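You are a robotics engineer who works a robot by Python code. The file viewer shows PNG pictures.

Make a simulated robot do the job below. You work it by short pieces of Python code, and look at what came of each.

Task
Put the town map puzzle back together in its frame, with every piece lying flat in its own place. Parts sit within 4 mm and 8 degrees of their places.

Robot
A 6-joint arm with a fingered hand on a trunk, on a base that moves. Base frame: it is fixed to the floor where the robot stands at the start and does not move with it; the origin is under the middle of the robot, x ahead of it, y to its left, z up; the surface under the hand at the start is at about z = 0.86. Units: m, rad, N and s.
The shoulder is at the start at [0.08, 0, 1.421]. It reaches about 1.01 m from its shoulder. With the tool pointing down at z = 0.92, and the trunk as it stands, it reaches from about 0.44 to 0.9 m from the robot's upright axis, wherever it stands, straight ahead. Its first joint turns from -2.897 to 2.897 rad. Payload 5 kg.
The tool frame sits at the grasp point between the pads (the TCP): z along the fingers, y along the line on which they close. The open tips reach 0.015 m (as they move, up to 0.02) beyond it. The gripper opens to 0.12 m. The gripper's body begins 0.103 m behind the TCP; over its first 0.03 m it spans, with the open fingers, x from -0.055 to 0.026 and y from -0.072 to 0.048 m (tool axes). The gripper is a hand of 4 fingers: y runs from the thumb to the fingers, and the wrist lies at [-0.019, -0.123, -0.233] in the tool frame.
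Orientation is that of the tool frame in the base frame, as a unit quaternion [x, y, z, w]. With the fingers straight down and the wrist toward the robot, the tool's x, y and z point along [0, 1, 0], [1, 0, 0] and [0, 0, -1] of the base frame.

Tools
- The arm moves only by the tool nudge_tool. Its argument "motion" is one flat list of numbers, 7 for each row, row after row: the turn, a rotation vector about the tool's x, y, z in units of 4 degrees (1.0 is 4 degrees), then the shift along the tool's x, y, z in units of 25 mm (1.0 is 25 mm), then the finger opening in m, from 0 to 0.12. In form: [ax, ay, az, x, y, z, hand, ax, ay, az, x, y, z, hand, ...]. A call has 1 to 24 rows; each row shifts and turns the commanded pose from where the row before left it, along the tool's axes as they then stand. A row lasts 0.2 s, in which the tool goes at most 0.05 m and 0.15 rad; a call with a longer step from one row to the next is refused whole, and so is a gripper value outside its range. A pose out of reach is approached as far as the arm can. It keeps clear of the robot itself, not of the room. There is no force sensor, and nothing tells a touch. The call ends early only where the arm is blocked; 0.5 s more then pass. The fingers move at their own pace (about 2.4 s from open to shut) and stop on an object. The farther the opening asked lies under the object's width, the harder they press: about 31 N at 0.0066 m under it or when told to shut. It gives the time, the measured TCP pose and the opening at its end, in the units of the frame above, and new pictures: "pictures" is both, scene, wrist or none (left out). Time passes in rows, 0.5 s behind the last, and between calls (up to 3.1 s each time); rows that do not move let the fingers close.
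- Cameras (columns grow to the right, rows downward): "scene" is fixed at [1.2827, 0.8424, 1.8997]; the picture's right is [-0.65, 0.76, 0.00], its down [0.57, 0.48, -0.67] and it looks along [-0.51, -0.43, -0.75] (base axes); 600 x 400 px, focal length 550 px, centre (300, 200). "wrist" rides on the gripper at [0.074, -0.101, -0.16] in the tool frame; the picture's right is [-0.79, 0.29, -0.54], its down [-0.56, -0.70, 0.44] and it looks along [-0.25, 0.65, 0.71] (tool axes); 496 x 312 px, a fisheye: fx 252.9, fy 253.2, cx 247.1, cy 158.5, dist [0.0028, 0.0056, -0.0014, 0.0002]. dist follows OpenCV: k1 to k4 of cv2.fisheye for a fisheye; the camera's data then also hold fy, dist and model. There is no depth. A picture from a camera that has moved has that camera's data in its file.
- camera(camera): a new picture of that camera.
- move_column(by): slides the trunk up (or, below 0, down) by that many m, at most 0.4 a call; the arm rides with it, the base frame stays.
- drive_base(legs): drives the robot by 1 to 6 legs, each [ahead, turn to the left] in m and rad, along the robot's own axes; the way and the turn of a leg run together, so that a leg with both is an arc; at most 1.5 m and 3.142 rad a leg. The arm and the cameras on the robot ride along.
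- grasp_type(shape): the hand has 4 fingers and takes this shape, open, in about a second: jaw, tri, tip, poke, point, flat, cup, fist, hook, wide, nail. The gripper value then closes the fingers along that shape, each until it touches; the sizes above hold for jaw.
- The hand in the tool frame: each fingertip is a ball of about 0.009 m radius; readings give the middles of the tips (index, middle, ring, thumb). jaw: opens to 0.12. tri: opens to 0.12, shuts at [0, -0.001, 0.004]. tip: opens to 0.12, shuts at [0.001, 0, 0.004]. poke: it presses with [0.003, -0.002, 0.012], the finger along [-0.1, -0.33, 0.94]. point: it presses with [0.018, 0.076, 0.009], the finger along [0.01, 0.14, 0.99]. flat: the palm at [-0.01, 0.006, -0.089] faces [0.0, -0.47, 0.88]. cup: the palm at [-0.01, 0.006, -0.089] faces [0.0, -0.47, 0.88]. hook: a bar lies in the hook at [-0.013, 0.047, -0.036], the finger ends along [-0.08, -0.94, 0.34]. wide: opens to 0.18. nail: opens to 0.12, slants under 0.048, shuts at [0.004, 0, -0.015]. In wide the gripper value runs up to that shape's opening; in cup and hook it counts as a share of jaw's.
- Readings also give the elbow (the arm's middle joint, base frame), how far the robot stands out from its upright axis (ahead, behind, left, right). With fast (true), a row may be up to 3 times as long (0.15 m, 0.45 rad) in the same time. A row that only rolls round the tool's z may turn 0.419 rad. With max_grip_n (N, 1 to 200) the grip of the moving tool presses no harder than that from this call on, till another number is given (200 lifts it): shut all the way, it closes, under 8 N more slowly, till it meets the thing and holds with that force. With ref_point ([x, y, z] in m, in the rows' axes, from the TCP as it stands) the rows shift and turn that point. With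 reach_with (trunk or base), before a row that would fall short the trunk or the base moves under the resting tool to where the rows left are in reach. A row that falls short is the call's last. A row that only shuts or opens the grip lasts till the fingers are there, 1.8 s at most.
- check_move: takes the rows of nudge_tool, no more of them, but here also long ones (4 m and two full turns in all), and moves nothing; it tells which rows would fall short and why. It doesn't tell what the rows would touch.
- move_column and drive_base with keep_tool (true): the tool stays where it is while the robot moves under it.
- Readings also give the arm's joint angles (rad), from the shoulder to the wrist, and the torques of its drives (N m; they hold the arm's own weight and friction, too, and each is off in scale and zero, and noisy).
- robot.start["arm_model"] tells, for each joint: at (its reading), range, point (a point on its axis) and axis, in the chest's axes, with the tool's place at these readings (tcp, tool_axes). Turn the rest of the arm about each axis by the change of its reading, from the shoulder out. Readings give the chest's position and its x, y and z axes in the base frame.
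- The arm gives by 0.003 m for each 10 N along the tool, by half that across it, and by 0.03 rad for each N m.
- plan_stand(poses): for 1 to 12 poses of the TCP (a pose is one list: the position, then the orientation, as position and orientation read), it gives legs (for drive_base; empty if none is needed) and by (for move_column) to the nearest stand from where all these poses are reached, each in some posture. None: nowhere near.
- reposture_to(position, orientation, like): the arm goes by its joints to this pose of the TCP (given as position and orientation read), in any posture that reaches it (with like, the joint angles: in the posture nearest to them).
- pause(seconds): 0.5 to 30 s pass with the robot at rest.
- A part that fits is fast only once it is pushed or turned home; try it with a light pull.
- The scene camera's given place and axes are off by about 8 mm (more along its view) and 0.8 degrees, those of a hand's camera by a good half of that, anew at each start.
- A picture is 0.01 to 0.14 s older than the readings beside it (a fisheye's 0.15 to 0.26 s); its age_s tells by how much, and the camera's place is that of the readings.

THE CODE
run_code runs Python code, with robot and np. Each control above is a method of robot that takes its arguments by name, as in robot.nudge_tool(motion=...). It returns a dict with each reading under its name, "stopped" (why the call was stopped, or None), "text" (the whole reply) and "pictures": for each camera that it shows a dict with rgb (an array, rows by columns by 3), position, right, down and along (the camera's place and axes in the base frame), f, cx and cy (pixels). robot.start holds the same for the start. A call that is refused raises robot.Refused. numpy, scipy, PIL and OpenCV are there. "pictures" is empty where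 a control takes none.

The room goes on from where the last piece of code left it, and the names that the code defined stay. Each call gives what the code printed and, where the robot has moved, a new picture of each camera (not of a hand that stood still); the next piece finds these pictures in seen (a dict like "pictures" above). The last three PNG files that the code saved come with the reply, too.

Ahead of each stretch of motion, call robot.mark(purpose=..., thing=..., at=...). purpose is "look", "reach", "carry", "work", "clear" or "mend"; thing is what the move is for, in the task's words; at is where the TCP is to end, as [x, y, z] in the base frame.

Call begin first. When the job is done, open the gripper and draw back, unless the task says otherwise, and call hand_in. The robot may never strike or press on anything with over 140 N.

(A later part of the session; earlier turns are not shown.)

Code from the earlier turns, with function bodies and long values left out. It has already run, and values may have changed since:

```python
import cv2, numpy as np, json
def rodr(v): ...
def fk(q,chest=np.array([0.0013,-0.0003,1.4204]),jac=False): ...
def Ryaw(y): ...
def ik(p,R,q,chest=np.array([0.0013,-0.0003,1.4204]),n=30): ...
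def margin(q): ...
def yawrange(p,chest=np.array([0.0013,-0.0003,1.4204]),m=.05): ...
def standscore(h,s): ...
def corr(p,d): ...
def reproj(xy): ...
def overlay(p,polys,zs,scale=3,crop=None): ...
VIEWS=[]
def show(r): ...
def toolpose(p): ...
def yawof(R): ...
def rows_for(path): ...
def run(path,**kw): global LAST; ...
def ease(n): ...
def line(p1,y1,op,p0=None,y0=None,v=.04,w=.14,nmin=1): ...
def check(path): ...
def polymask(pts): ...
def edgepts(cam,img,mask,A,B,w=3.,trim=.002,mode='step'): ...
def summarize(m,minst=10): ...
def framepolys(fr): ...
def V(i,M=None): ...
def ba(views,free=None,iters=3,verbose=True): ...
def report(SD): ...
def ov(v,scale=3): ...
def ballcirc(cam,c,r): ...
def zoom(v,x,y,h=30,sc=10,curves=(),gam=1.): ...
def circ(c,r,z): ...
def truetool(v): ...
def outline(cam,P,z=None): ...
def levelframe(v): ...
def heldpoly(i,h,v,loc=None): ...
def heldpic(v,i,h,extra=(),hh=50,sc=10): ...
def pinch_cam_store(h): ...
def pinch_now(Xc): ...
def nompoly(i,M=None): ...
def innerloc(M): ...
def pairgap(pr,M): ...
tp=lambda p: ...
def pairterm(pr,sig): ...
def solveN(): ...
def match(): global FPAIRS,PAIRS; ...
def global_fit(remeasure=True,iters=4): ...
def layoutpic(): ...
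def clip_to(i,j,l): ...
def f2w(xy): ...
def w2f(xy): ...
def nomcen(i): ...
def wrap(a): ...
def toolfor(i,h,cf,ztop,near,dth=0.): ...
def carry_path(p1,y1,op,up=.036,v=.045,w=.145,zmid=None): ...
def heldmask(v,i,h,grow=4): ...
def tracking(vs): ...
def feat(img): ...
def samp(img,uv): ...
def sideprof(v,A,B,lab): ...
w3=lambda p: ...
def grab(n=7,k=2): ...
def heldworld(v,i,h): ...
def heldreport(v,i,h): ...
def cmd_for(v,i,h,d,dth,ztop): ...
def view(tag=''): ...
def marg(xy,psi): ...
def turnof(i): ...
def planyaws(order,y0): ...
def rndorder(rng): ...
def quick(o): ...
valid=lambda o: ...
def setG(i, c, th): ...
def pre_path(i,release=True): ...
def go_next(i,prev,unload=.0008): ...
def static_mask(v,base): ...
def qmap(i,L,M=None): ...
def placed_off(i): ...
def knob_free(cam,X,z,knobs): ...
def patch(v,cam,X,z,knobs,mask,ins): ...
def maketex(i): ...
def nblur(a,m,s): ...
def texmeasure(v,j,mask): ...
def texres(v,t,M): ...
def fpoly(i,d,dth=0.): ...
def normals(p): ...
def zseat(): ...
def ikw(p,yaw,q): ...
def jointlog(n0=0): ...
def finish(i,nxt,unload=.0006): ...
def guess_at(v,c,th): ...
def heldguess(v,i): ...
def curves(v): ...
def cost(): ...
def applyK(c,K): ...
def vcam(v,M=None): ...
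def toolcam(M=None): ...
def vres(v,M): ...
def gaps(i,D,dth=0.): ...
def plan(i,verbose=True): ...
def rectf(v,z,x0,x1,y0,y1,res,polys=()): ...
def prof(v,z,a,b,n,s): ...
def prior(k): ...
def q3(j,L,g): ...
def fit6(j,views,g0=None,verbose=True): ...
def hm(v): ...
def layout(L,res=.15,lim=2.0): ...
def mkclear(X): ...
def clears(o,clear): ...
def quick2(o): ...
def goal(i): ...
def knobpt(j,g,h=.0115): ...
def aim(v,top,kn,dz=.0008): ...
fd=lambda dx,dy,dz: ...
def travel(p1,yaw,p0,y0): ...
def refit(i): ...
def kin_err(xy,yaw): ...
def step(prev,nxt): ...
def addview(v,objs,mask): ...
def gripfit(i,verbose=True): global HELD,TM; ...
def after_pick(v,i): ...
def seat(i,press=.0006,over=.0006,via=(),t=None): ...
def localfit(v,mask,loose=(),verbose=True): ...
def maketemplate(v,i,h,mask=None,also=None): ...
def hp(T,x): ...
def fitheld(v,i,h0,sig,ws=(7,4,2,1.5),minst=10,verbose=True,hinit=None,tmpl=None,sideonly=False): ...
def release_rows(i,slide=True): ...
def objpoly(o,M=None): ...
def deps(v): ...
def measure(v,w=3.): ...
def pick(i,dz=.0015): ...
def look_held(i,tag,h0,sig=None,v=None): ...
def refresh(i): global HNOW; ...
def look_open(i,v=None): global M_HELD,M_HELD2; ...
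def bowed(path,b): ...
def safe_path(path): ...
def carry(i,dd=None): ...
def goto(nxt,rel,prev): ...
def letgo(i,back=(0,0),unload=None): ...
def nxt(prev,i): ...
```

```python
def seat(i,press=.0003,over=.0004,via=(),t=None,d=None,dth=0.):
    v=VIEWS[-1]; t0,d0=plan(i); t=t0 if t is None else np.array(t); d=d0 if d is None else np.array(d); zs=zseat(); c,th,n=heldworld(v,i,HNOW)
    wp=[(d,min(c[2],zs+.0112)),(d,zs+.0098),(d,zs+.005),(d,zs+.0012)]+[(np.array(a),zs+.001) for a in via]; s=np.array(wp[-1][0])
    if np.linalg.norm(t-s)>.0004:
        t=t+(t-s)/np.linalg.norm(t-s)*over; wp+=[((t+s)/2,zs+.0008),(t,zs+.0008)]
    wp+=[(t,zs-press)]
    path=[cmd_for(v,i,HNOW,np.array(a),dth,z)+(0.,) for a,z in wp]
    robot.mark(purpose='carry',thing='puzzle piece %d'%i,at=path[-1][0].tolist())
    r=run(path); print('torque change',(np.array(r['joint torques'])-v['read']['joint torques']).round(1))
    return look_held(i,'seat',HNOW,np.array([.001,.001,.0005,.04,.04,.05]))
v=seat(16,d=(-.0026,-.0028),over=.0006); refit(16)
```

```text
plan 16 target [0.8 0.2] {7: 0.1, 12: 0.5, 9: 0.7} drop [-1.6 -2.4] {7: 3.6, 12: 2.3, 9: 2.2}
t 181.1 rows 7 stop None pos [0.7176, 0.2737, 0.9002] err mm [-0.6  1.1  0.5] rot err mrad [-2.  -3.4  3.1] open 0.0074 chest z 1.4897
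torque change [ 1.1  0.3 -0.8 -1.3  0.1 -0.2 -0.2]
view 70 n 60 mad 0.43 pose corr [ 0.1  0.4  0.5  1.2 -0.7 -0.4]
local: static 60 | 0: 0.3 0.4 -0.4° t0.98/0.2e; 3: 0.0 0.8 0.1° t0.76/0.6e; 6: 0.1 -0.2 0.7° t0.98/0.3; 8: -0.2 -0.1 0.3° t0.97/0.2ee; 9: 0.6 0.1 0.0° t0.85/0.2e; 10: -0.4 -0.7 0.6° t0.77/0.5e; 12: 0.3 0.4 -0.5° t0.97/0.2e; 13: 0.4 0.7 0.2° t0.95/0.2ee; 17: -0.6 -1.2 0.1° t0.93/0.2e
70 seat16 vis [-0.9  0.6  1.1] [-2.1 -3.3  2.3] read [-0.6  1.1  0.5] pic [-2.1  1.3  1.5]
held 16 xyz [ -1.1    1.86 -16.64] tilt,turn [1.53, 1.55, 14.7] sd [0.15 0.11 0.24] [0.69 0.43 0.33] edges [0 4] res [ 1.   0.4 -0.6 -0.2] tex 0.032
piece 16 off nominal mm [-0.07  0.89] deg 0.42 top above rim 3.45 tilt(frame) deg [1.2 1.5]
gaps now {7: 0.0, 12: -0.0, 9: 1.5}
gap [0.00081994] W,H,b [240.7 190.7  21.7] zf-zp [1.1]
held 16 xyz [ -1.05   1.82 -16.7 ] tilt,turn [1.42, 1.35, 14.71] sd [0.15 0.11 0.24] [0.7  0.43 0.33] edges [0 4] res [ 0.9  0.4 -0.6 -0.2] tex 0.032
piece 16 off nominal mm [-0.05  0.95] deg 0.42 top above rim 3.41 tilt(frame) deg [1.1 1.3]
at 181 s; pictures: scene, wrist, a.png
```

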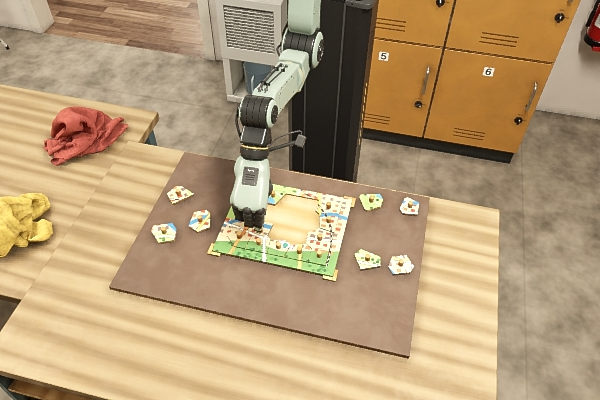

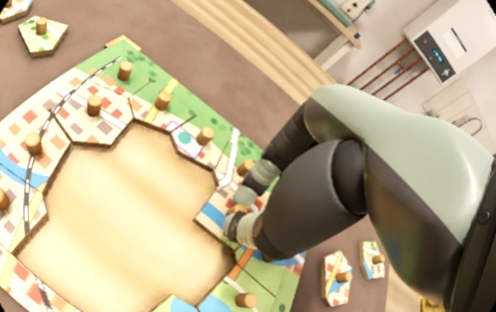

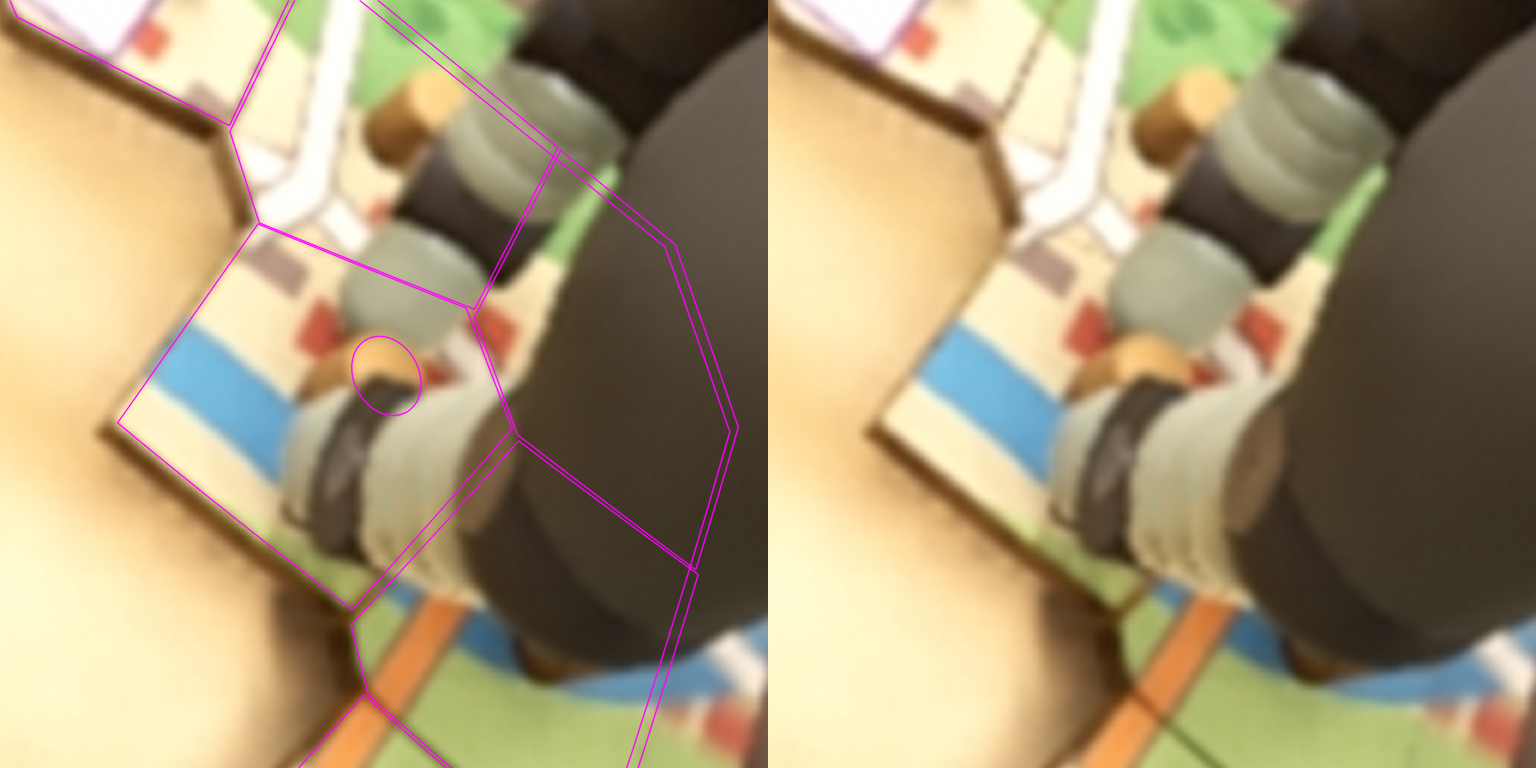

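```python
v=letgo(16,back=(1.3,-.4))
```

```text
t 183.1 rows 5 stop None pos [0.7178, 0.2732, 0.9004] err mm [-0.5  2.  -0. ] rot err mrad [-2.  -3.4  3.1] open 0.0244 chest z 1.4896
view 71 n 60 mad 0.55 pose corr [ 0.9  1.3  0.   0.   0.5 -2.1]
local: static 60 | 0: 0.3 0.5 -0.3° t0.98/0.2e; 3: 0.1 0.7 -0.1° t0.74/0.6e; 6: 0.1 -0.3 0.8° t0.98/0.3; 8: -0.3 -0.0 0.4° t0.96/0.2ee; 10: -0.4 -0.8 0.7° t0.78/0.6e; 12: 0.3 0.5 -0.4° t0.96/0.2e; 13: 0.4 0.7 0.0° t0.95/0.2ee; 16: 0.9 0.9 -0.3° t0.97/0.2e; 17: -0.6 -1.2 0.1° t0.95/0.2e
piece 16 views 1 xy   0.7   0.5 turn -0.4 dz  0.6 (1.9) slope -0.1 -0.5 (1.4 1.1) corners dz [0.9 0.8 0.5 0.4 0.5]
at 183 s; pictures: scene, wrist, a.png
```

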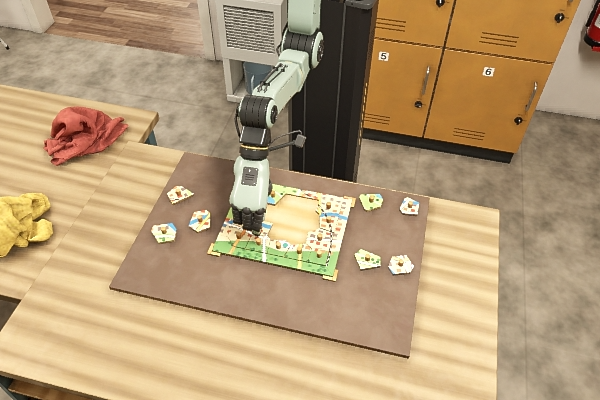

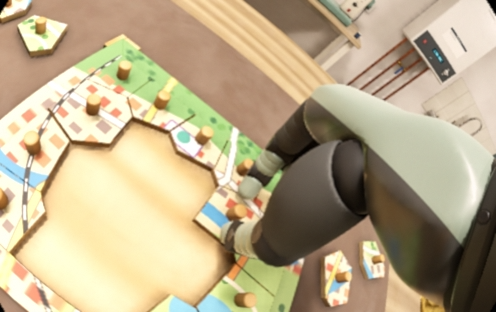

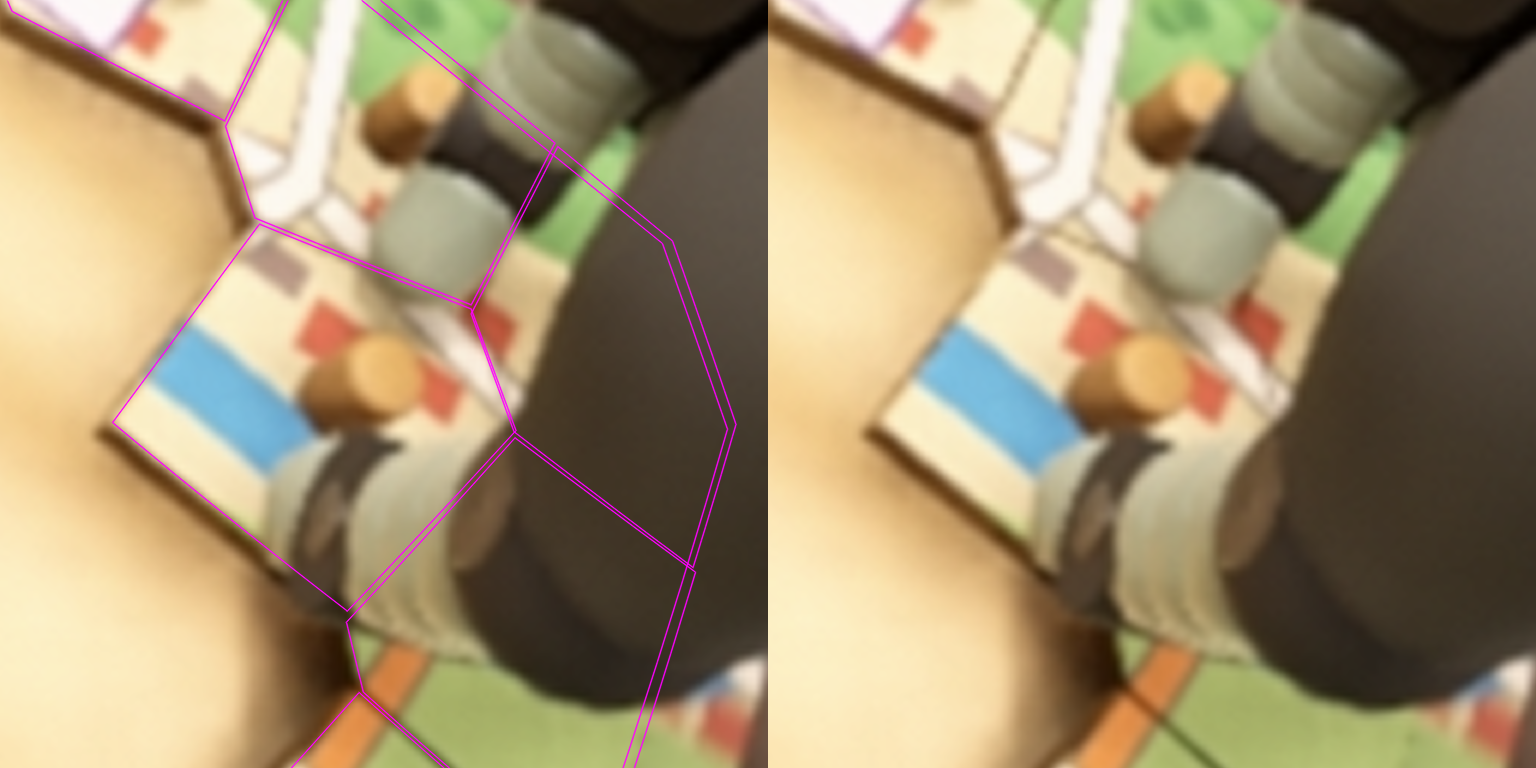

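```python
nxt(16,18)
```

```text
t 186.0 rows 12 stop None pos [0.4728, 0.4268, 0.8982] err mm [-3.2  0.5 -0.3] rot err mrad [2.7 0.8 0. ] open 0.0244 chest z 1.4896
view 72 n 56 mad 0.69 pose corr [ 0.2  1.5  0.8 -0.5 -0.9  0.6]
gap [0.00082631] W,H [0.24073951 0.19073624] pinch [ -0.1   1.4 -15.6]
local: static 54 | 1: 0.9 -0.5 -0.2° e
72 pre18 vis [-2.8 -0.6  0.4] [ 1.4  0.3 -1. ] read [-3.2  0.5 -0.3] pic [-2.3  0.3 -0.4]
knob in hand [  2.    0.9 -19.2] edges 5
t 188.4 rows 5 stop None pos [0.4763, 0.4265, 0.8974] err mm [-1.8 -0.6  1.1] rot err mrad [3.7 2.5 0. ] open 0.0057 chest z 1.4896
[0.0023, 0.0125, 0.0055] [0.0, -0.0137, 0.0042] torque change [-0.6  0.3  0.6  0.5  0.  -0.1  0.1]
view 73 n 44 mad 0.60 pose corr [ 1.3  1.8 -1.1 -0.7  0.2 -0.7]
73 grip18 vis [-1.7 -0.5  0.5] [ 3.2  1.1 -0.8] read [-1.8 -0.6  1.1] pic [-0.9 -0.7  1.3]
held 18 xyz [  0.79   1.8  -16.97] tilt,turn [0.04, -0.73, -28.48] sd [0.2  0.11 0.33] [0.46 0.36 0.25] edges [0 1 2 6] res [-0.6  0.9 -0.3  1.2  1.1  0.7  1.4  0.3] tex 0.014
before closing [ -1.1   1.9 -17.3] moved mm [ 1.9 -0.1  0.3] deg 3.5
grip ok True
plan 18 target [0.9 0.6] {9: 0.3, 0: 0.1, 1: 1.8, 16: 1.0} drop [-0.6  0.3] {9: 1.6, 0: 1.5, 1: 1.5, 16: 1.4}
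t 191.2 rows 11 stop None pos [0.6678, 0.2613, 0.9118] err mm [-1.5  1.9 -0.4] rot err mrad [-2.1 -1.9  4.6] open 0.0057 chest z 1.4896
view 74 n 48 mad 0.70 pose corr [ 2.3 -2.1  0.4  0.7 -0.2 -1.1]
local: static 48 | 0: -0.0 0.1 -0.3° t0.96/0.2; 1: 1.2 -0.6 -0.1° t0.96/0.1; 3: 0.2 0.6 -0.2° e; 7: 0.2 0.2 -0.4° t0.94/0.5; 8: -0.1 -0.2 0.4° t0.94/0.3ee; 9: 0.3 -0.3 0.1° t0.88/0.2; 10: -0.2 -0.8 0.6° t0.96/0.2e; 11: 0.4 0.2 0.1° t0.95/0.2; 17: -0.4 -1.3 -0.0° t0.95/0.3e
74 hov18 vis [-0.4  2.5 -0.3] [-1.4 -2.4  3.6] read [-1.5  1.9 -0.4] pic [-1.1  2.7  0.7]
held 18 xyz [  0.66   1.98 -17.03] tilt,turn [0.49, 0.41, -28.29] sd [0.22 0.17 0.24] [0.93 0.59 0.5 ] edges [1 2] res [-0.5 -0.2  0.7 -0.9] tex 0.016
piece 18 off nominal mm [-2.26  0.94] deg 0.39 top above rim 14.15 tilt(frame) deg [-0.2  0.5]
gaps now {9: 1.9, 0: 2.8, 1: 2.2, 16: 0.8}
gap [0.00082675] W,H,b [240.7 190.7  21.7] zf-zp [1.1]
held 18 xyz [  0.65   1.96 -17.03] tilt,turn [0.47, 0.39, -28.31] sd [0.22 0.17 0.24] [0.93 0.59 0.5 ] edges [1 2] res [-0.5 -0.1  0.7 -0.9] tex 0.016
piece 18 off nominal mm [-2.28  0.97] deg 0.39 top above rim 14.09 tilt(frame) deg [-0.2  0.5]
plan 18 target [0.6 0.5] {9: 0.0, 0: 0.0, 1: 1.8, 16: 1.2} drop [-1.2  0.2] {9: 1.6, 0: 1.6, 1: 1.5, 16: 1.6}
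at 191 s; pictures: scene, wrist, p.png, g.png, a.png
```

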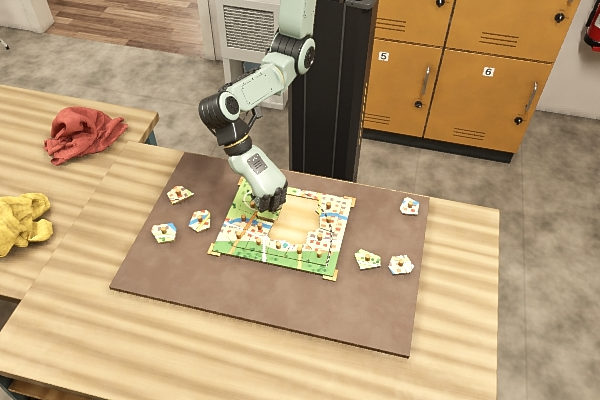

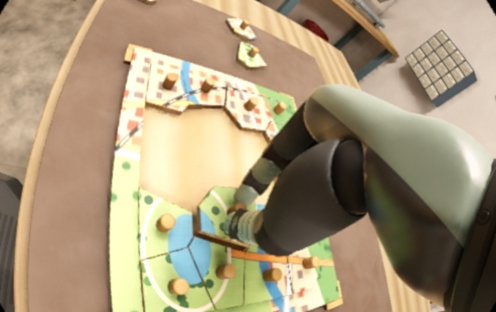

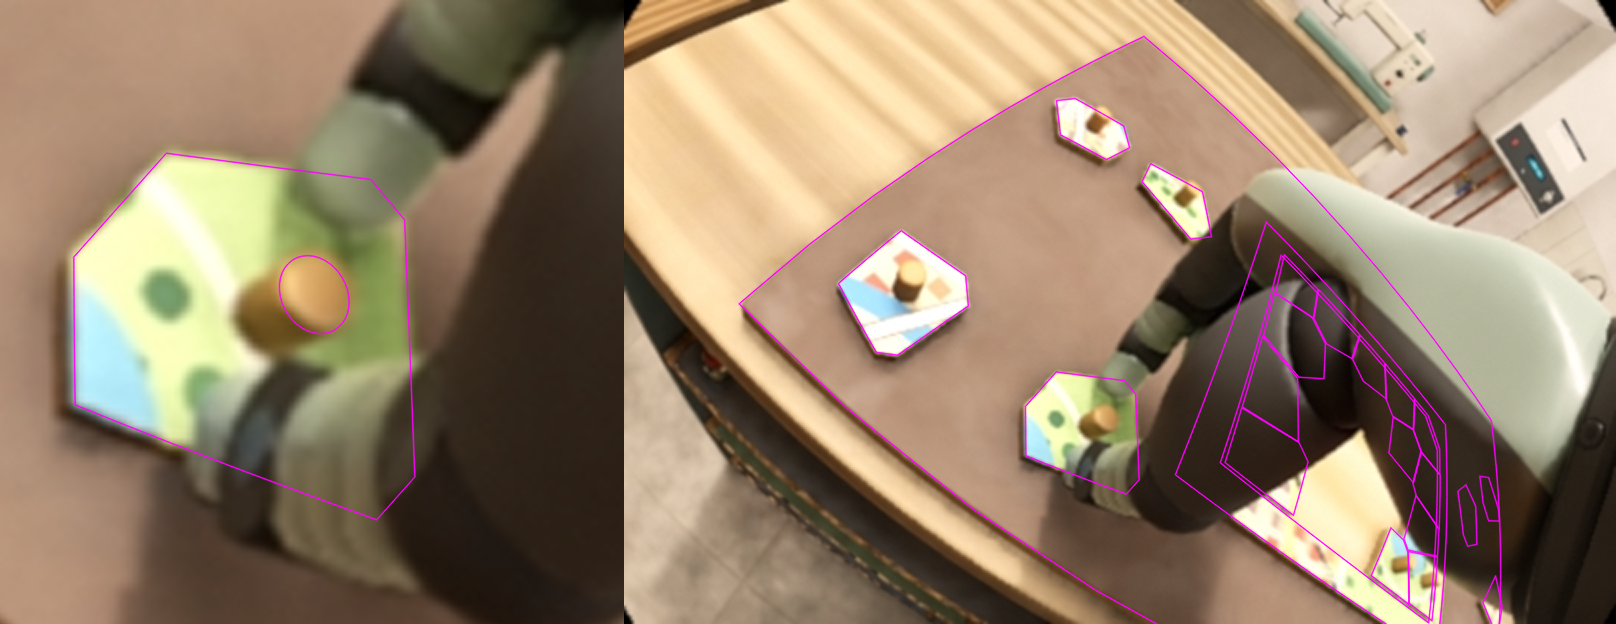

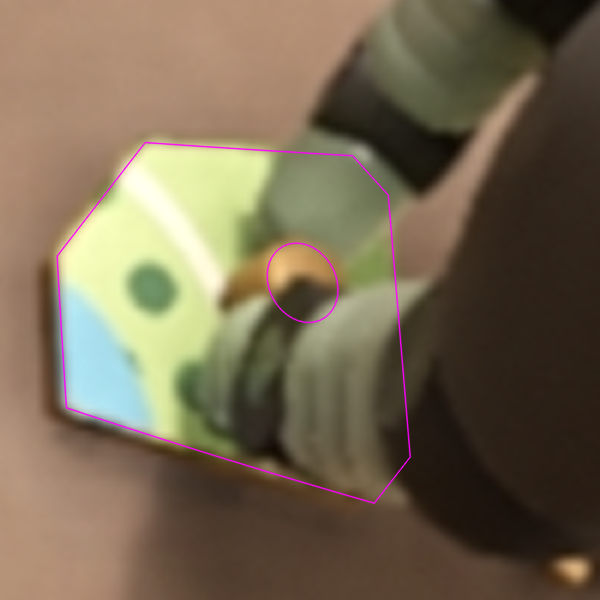

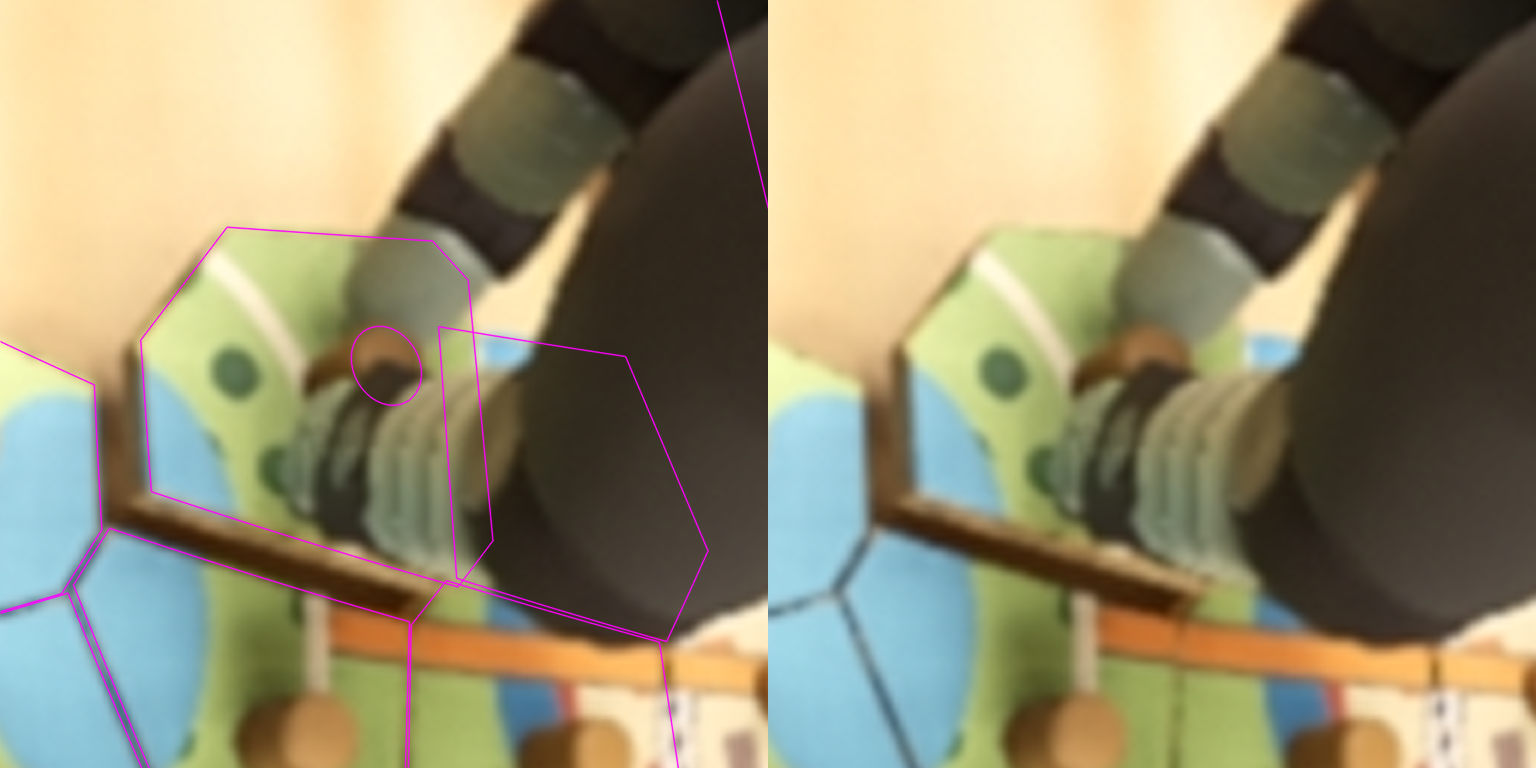

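```python
print({k:round(float(g[0])*1e3,1) for k,g in gaps(18,np.array([[-.0023,.0001]])).items()})
v=seat(18,d=(-.0023,.0001),t=(.0009,.0005),over=.0004); refit(18)
```

```text
{9: 2.5, 0: 2.7, 1: 1.4, 16: 1.8}
plan 18 target [0.6 0.5] {9: 0.0, 0: 0.0, 1: 1.8, 16: 1.2} drop [-1.2  0.2] {9: 1.6, 0: 1.6, 1: 1.5, 16: 1.6}
t 192.9 rows 7 stop None pos [0.6692, 0.2581, 0.9014] err mm [-1.2  2.1  0.6] rot err mrad [-4.1 -1.8  3.3] open 0.0055 chest z 1.4896
torque change [ 0.1  0.1  0.9 -1.7 -0.3  0.  -0.2]
view 75 n 42 mad 0.70 pose corr [ 3.  -0.3  0.7  0.1  0.8 -0.3]
local: static 42 | 0: 0.3 -0.6 -0.4° t0.94/0.2; 1: 1.4 -0.7 -0.0° t0.96/0.1; 3: 0.2 0.4 -0.1° e; 7: 0.4 -0.1 -0.3° t0.94/0.5; 8: 0.0 -0.3 0.3° t0.94/0.3ee; 9: 0.8 -0.5 0.6° t0.84/0.2; 10: -0.1 -0.8 0.4° t0.96/0.2e; 11: 0.5 0.1 0.2° t0.94/0.2; 17: -0.2 -1.4 -0.3° t0.95/0.3e
75 seat18 vis [-0.8  2.   1.1] [ 0.3 -3.1  0.9] read [-1.2  2.1  0.6] pic [-0.8  1.1  1.4]
held 18 xyz [  1.33   2.26 -17.03] tilt,turn [1.17, 2.09, -28.36] sd [0.23 0.18 0.24] [0.93 0.56 0.51] edges [1 2] res [-0.  -0.2  0.4 -1.3] tex 0.022
piece 18 off nominal mm [0.92 0.08] deg -0.22 top above rim 4.16 tilt(frame) deg [-1.3  1.9]
gaps now {9: 0.3, 0: 0.3, 1: 1.5, 16: 1.6}
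gap [0.0008242] W,H,b [240.7 190.7  21.7] zf-zp [1.1]
held 18 xyz [  1.4    2.24 -17.05] tilt,turn [1.03, 2.0, -28.33] sd [0.23 0.18 0.24] [0.93 0.56 0.51] edges [1 2] res [-0.1 -0.3  0.4 -1.3] tex 0.022
piece 18 off nominal mm [0.91 0.13] deg -0.19 top above rim 4.13 tilt(frame) deg [-1.3  1.7]
at 193 s; pictures: scene, wrist, a.png
```

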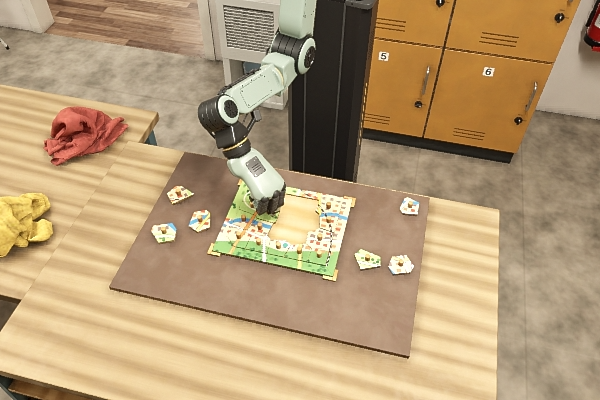

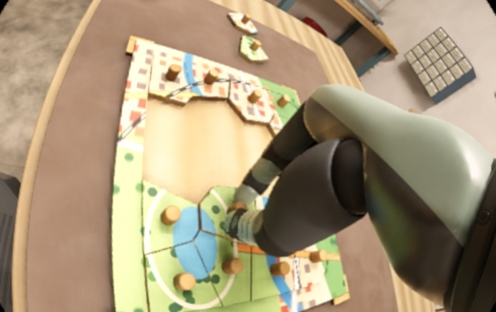

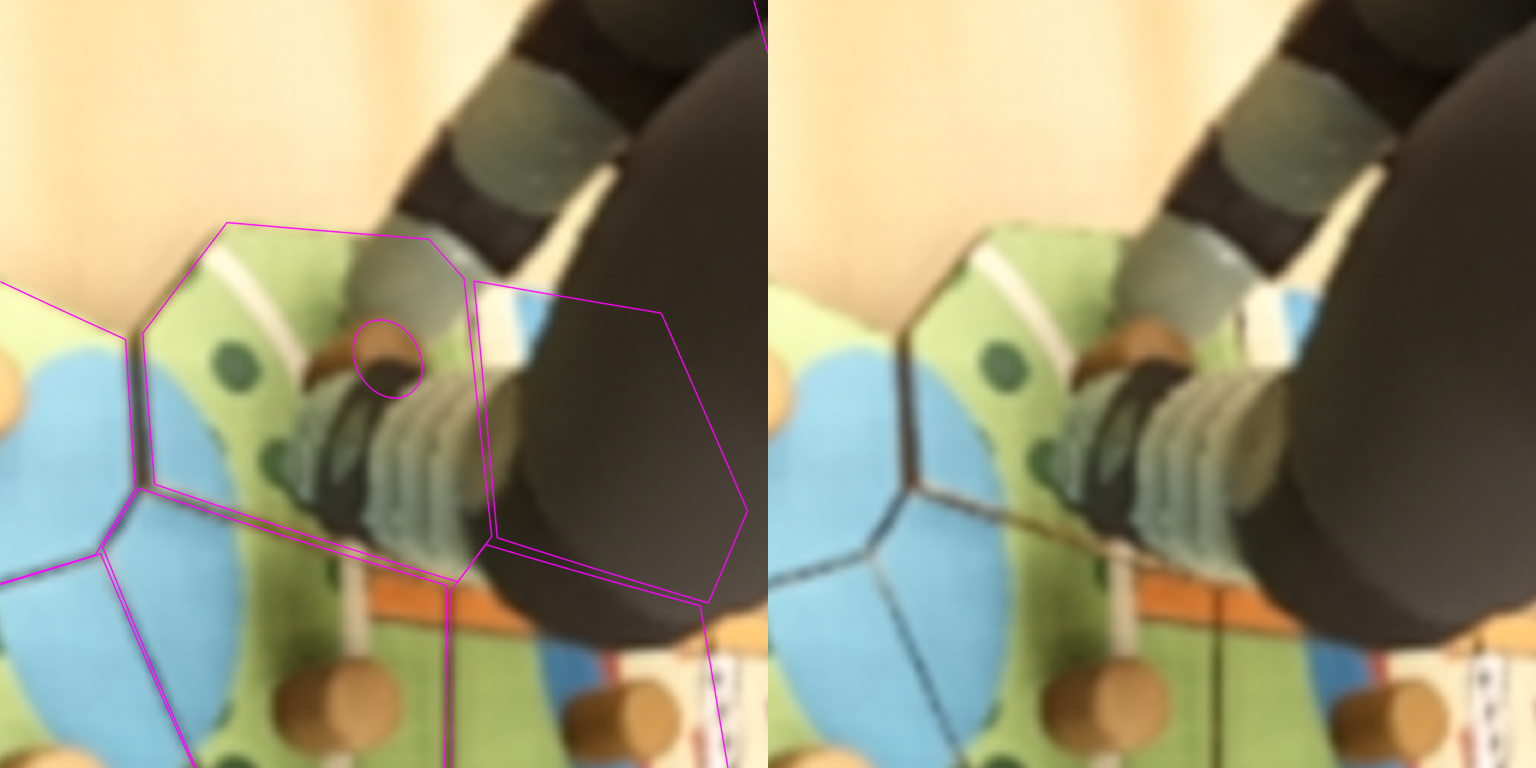

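```python
v=letgo(18,back=(0,0),unload=0.)
```

```text
t 195.3 rows 5 stop None pos [0.6698, 0.2576, 0.9011] err mm [-0.6  1.6  0.3] rot err mrad [-4.1 -1.8  3.3] open 0.0229 chest z 1.4896
view 76 n 42 mad 0.55 pose corr [ 2.8 -0.1  1.1  0.4  0.7 -1.4]
local: static 42 | 0: 1.2 -0.9 -1.4° t0.92/0.7; 1: 1.4 -0.7 -0.0° t0.96/0.1; 3: 0.3 0.3 -0.1° e; 7: 0.4 -0.0 -0.3° t0.93/0.5; 8: 0.1 -0.2 0.3° t0.94/0.3ee; 9: 1.0 0.0 1.0° t0.86/0.3; 10: 0.0 -0.8 0.3° t0.95/0.2e; 11: 0.5 0.1 0.2° t0.94/0.2; 17: -0.1 -1.5 -0.3° t0.96/0.3e; 18: 1.6 0.4 -0.3° t0.88/0.3
piece 18 views 1 xy   2.1  -0.0 turn -1.0 dz -0.1 (2.1) slope -0.1 -2.6 (2.0 2.4) corners dz [ 0.6  1.3  1.3 -0.8 -1.1 -1.2 -1. ]
at 195 s; pictures: scene, wrist, a.png
```

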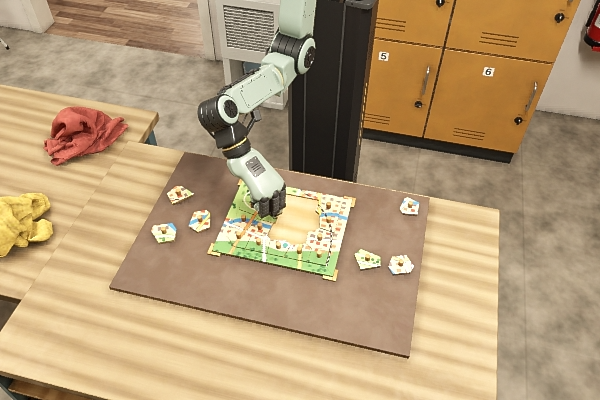

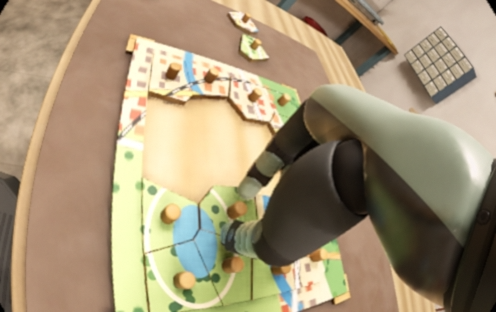

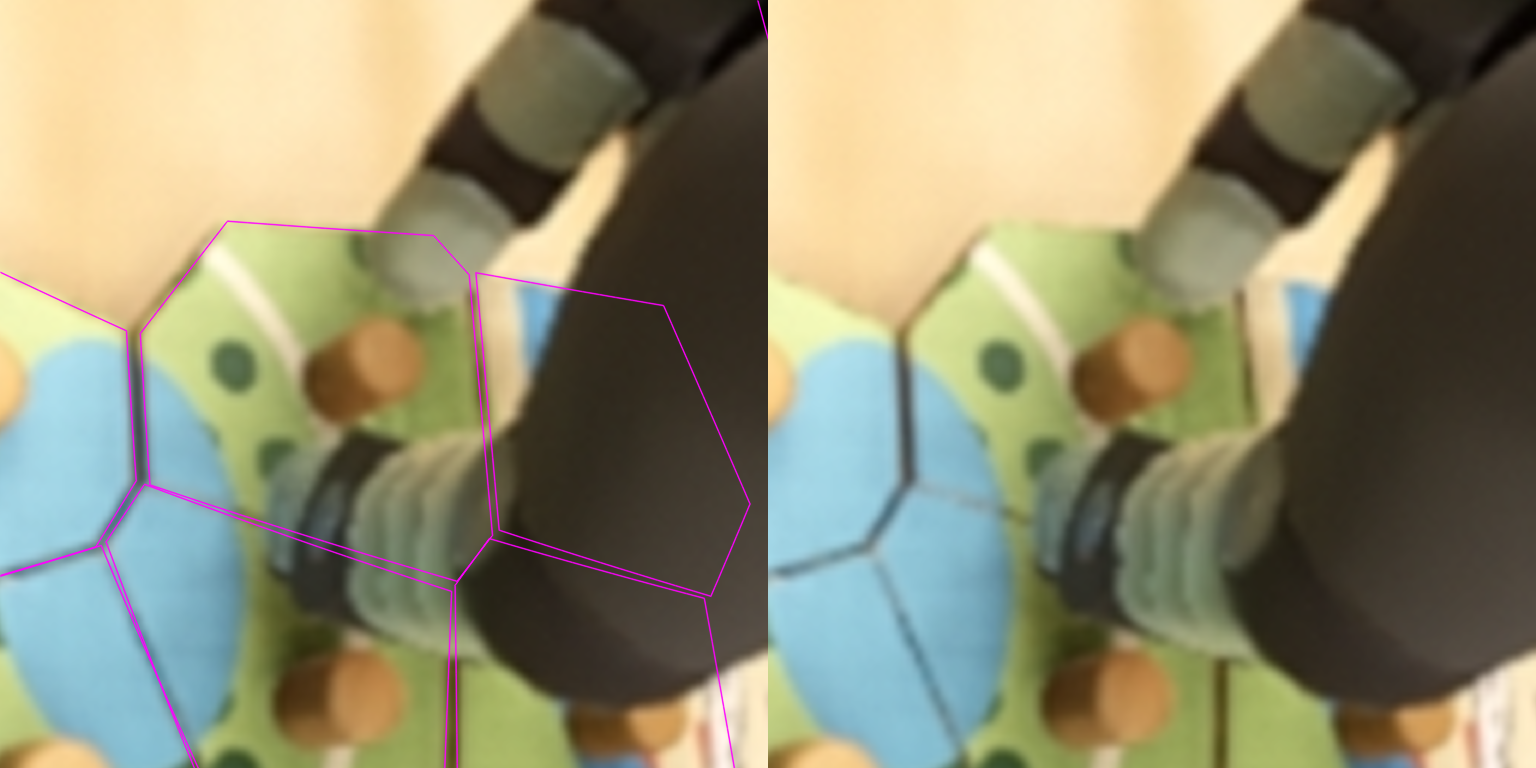

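```python
nxt(18,19)
```

```text
t 198.3 rows 13 stop None pos [0.4274, 0.5111, 0.898] err mm [-3.6  0.2 -0.5] rot err mrad [-4.   0.  -4.5] open 0.0228 chest z 1.4898
view 77 n 28 mad 1.10 pose corr [ 0.4  1.5  1.2  0.1 -0.6  1.3]
gap [0.0008256] W,H [0.24071156 0.19073451] pinch [ -0.1   1.5 -15.6]
local: static 28 | 
77 pre19 vis [-2.1 -0.4  1.3] [-1.2  0.8 -4.3] read [-3.6  0.2 -0.5] pic [-2.2  0.3 -0. ]
knob in hand [  0.7  -0.1 -20.2] edges 5
t 200.4 rows 5 stop None pos [0.4313, 0.5125, 0.8959] err mm [-1.3  0.9  0.5] rot err mrad [-2.   0.   5.5] open 0.0049 chest z 1.4901
[0.0025, 0.0123, 0.0051] [0.0007, -0.014, 0.0036] torque change [-0.7  0.  -1.4 -1.2  0.1 -0.2  0. ]
view 78 n 18 mad 0.76 pose corr [-0.   0.3 -0.2  1.6 -0.6 -0. ]
78 grip19 vis [-1.2 -0.2  0.8] [1.  0.5 3.8] read [-1.3  0.9  0.5] pic [-2.8  0.4  0.8]
held 19 xyz [ -0.21   2.2  -16.57] tilt,turn [-0.65, 0.61, -89.71] sd [0.22 0.11 0.34] [0.44 0.3  0.23] edges [0 1 2 5] res [-0.6  0.2  0.3 -1.1 -1.4 -3.4 -0.7  0.1] tex 0.015
before closing [ -0.3   2.3 -16.6] moved mm [ 0.1 -0.1 -0. ] deg -0.5
grip ok True
plan 19 target [1.2 0.5] {12: 0.1, 13: 1.2, 16: 0.3, 18: 1.1} drop [-2.5 -1.5] {12: 4.1, 13: 2.2, 16: 3.8, 18: 2.2}
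t 203.4 rows 13 stop None pos [0.6951, 0.3165, 0.912] err mm [-1.2  1.2  0.3] rot err mrad [-4.1  1.8  1.5] open 0.0056 chest z 1.49
view 79 n 56 mad 0.63 pose corr [ 4.9  3.1  0.  -0.3  0.4  1.3]
local: static 56 | 0: 0.4 -0.3 -1.3° t0.98/0.3; 1: 1.4 -0.6 0.0° t0.94/0.1; 3: 0.2 0.4 -0.2° e; 6: 0.1 -0.4 0.8° t0.93/0.8; 7: 0.5 0.2 -0.3° t0.96/0.6; 8: 0.0 -0.1 0.4° t0.95/0.2ee; 9: 1.0 0.2 0.5° t0.93/0.4; 10: -0.3 -1.0 0.2° t0.90/0.2ee; 11: 0.7 0.2 0.2° t0.98/0.2; 12: 0.5 0.4 -0.8° t0.96/0.2; 16: 0.8 0.9 -0.5° t0.94/0.2; 17: -0.3 -1.3 -0.2° t0.94/0.2e; 18: 1.6 0.5 -0.2° t0.97/0.1
79 hov19 vis [-0.6  1.9  1.5] [ 3.6  1.9 -2.2] read [-1.2  1.2  0.3] pic [-0.2  1.5  0.3]
held 19 xyz [ -0.02   2.33 -16.69] tilt,turn [-0.74, 0.69, -88.79] sd [0.19 0.11 0.24] [0.81 0.44 0.32] edges [0 1 2] res [-0.2 -0.3 -0.  -0.5 -1.  -1.6] tex 0.020
piece 19 off nominal mm [-3.78 -1.16] deg 0.80 top above rim 15.82 tilt(frame) deg [-0.7 -0.4]
gaps now {12: 4.6, 13: 1.4, 16: 4.8, 18: 3.1}
gap [0.0008339] W,H,b [240.8 190.8  21.7] zf-zp [1.1]
held 19 xyz [ -0.03   2.3  -16.7 ] tilt,turn [-0.77, 0.65, -88.77] sd [0.19 0.11 0.24] [0.81 0.44 0.32] edges [0 1 2] res [-0.2 -0.2 -0.1 -0.6 -1.  -1.7] tex 0.020
piece 19 off nominal mm [-3.78 -1.12] deg 0.80 top above rim 15.86 tilt(frame) deg [-0.7 -0.5]
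plan 19 target [1.2 0.5] {12: 0.1, 13: 1.2, 16: 0.2, 18: 1.0} drop [-2.7 -1.5] {12: 4.2, 13: 2.2, 16: 3.9, 18: 2.2}
at 203 s; pictures: scene, wrist, p.png, g.png, a.png
```

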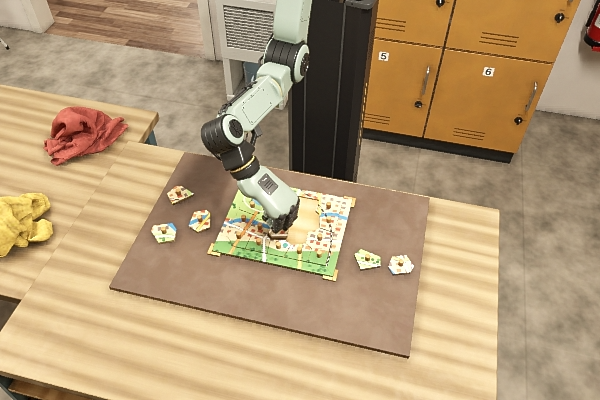

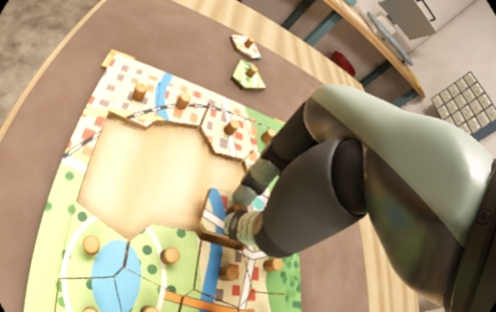

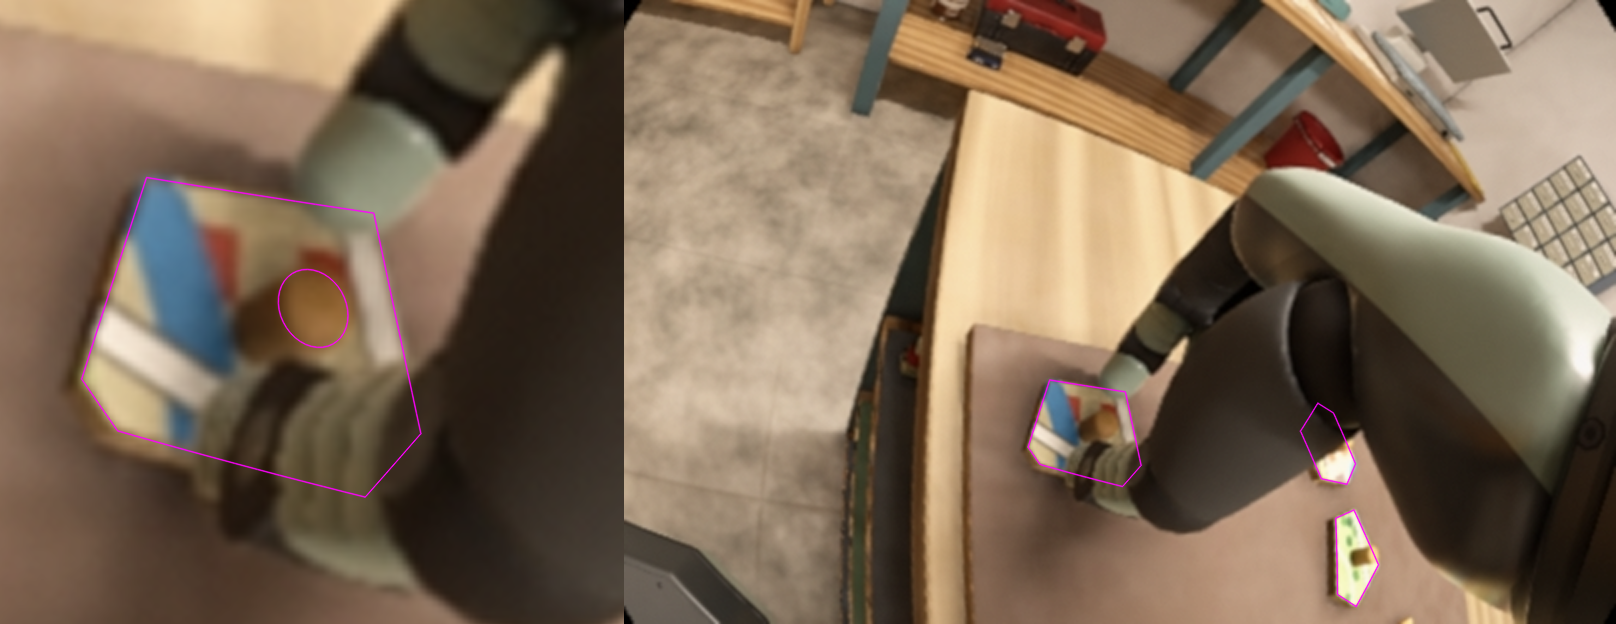

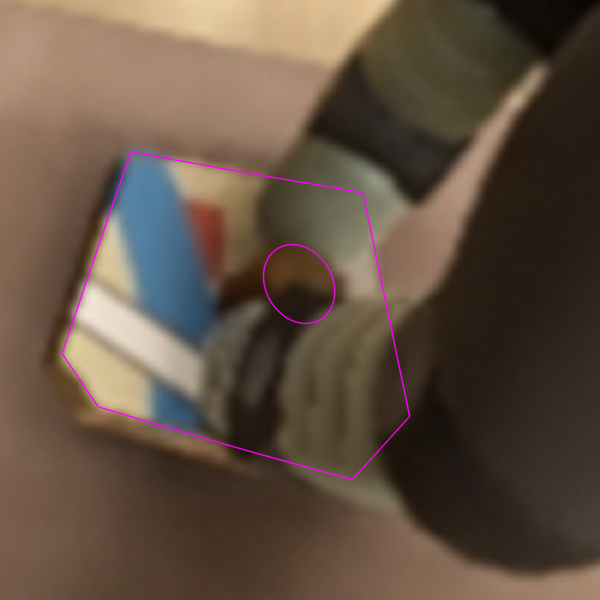

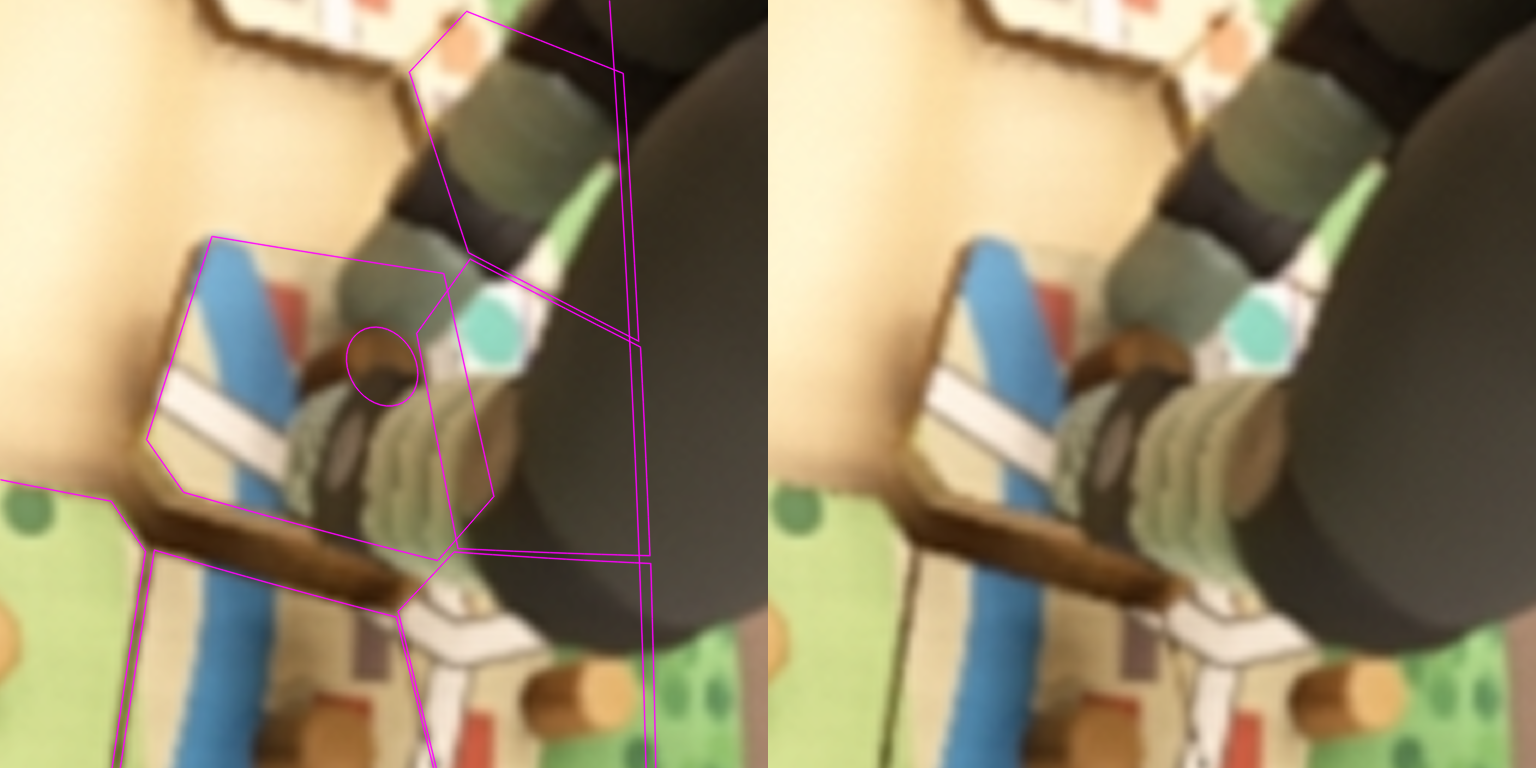

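```python
v=seat(19,d=(-.0035,-.0021),t=(.0013,.0007),over=.0006); refit(19)
```

```text
plan 19 target [1.2 0.5] {12: 0.1, 13: 1.2, 16: 0.2, 18: 1.0} drop [-2.7 -1.5] {12: 4.2, 13: 2.2, 16: 3.9, 18: 2.2}
t 205.0 rows 7 stop None pos [0.6998, 0.3132, 0.9004] err mm [-0.8  2.2  1.8] rot err mrad [-2.  -0.1  5.5] open 0.0056 chest z 1.4901
torque change [ 3.2 -0.   1.3 -1.2 -0.4  0.1 -0.3]
view 80 n 56 mad 0.71 pose corr [-1.4  0.9 -1.2  0.7 -0.3 -1.2]
local: static 56 | 0: 0.5 -0.2 -0.8° t0.98/0.3; 1: 1.3 -0.5 0.1° t0.93/0.1; 3: 0.2 0.5 -0.2° e; 6: 0.1 -0.4 0.8° t0.92/0.8; 7: 0.6 0.3 -0.7° t0.96/0.3; 8: -0.0 -0.1 0.3° t0.96/0.2ee; 9: 0.7 0.6 0.2° t0.94/0.2; 10: -0.4 -1.0 -0.0° t0.90/0.2ee; 11: 0.8 0.2 0.0° t0.97/0.3; 12: 0.4 0.4 -0.7° t0.97/0.2; 16: 1.1 0.7 -0.7° t0.96/0.1; 17: -0.4 -1.2 0.0° t0.93/0.2e; 18: 1.6 0.6 -0.2° t0.97/0.1
80 seat19 vis [-0.6  2.1  1.4] [-0.5 -0.7  4.2] read [-0.8  2.2  1.8] pic [-1.3  2.4  2.6]
held 19 xyz [  0.09   2.74 -16.7 ] tilt,turn [-0.9, 1.13, -90.76] sd [0.2  0.11 0.24] [0.86 0.45 0.31] edges [0 1 2] res [ 0.   0.4 -1.4 -2.  -2.8 -3. ] tex 0.028
piece 19 off nominal mm [1.47 0.72] deg -1.62 top above rim 2.53 tilt(frame) deg [-1.4 -0.5]
gaps now {12: -0.4, 13: 0.7, 16: 0.1, 18: 1.0}
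gap [0.00083876] W,H,b [240.8 190.8  21.7] zf-zp [1.1]
held 19 xyz [  0.06   2.74 -16.69] tilt,turn [-0.88, 1.16, -90.76] sd [0.2  0.11 0.24] [0.86 0.45 0.31] edges [0 1 2] res [ 0.1  0.5 -1.4 -2.  -2.8 -3. ] tex 0.027
piece 19 off nominal mm [1.49 0.72] deg -1.65 top above rim 2.55 tilt(frame) deg [-1.4 -0.5]
at 205 s; pictures: scene, wrist, a.png
```

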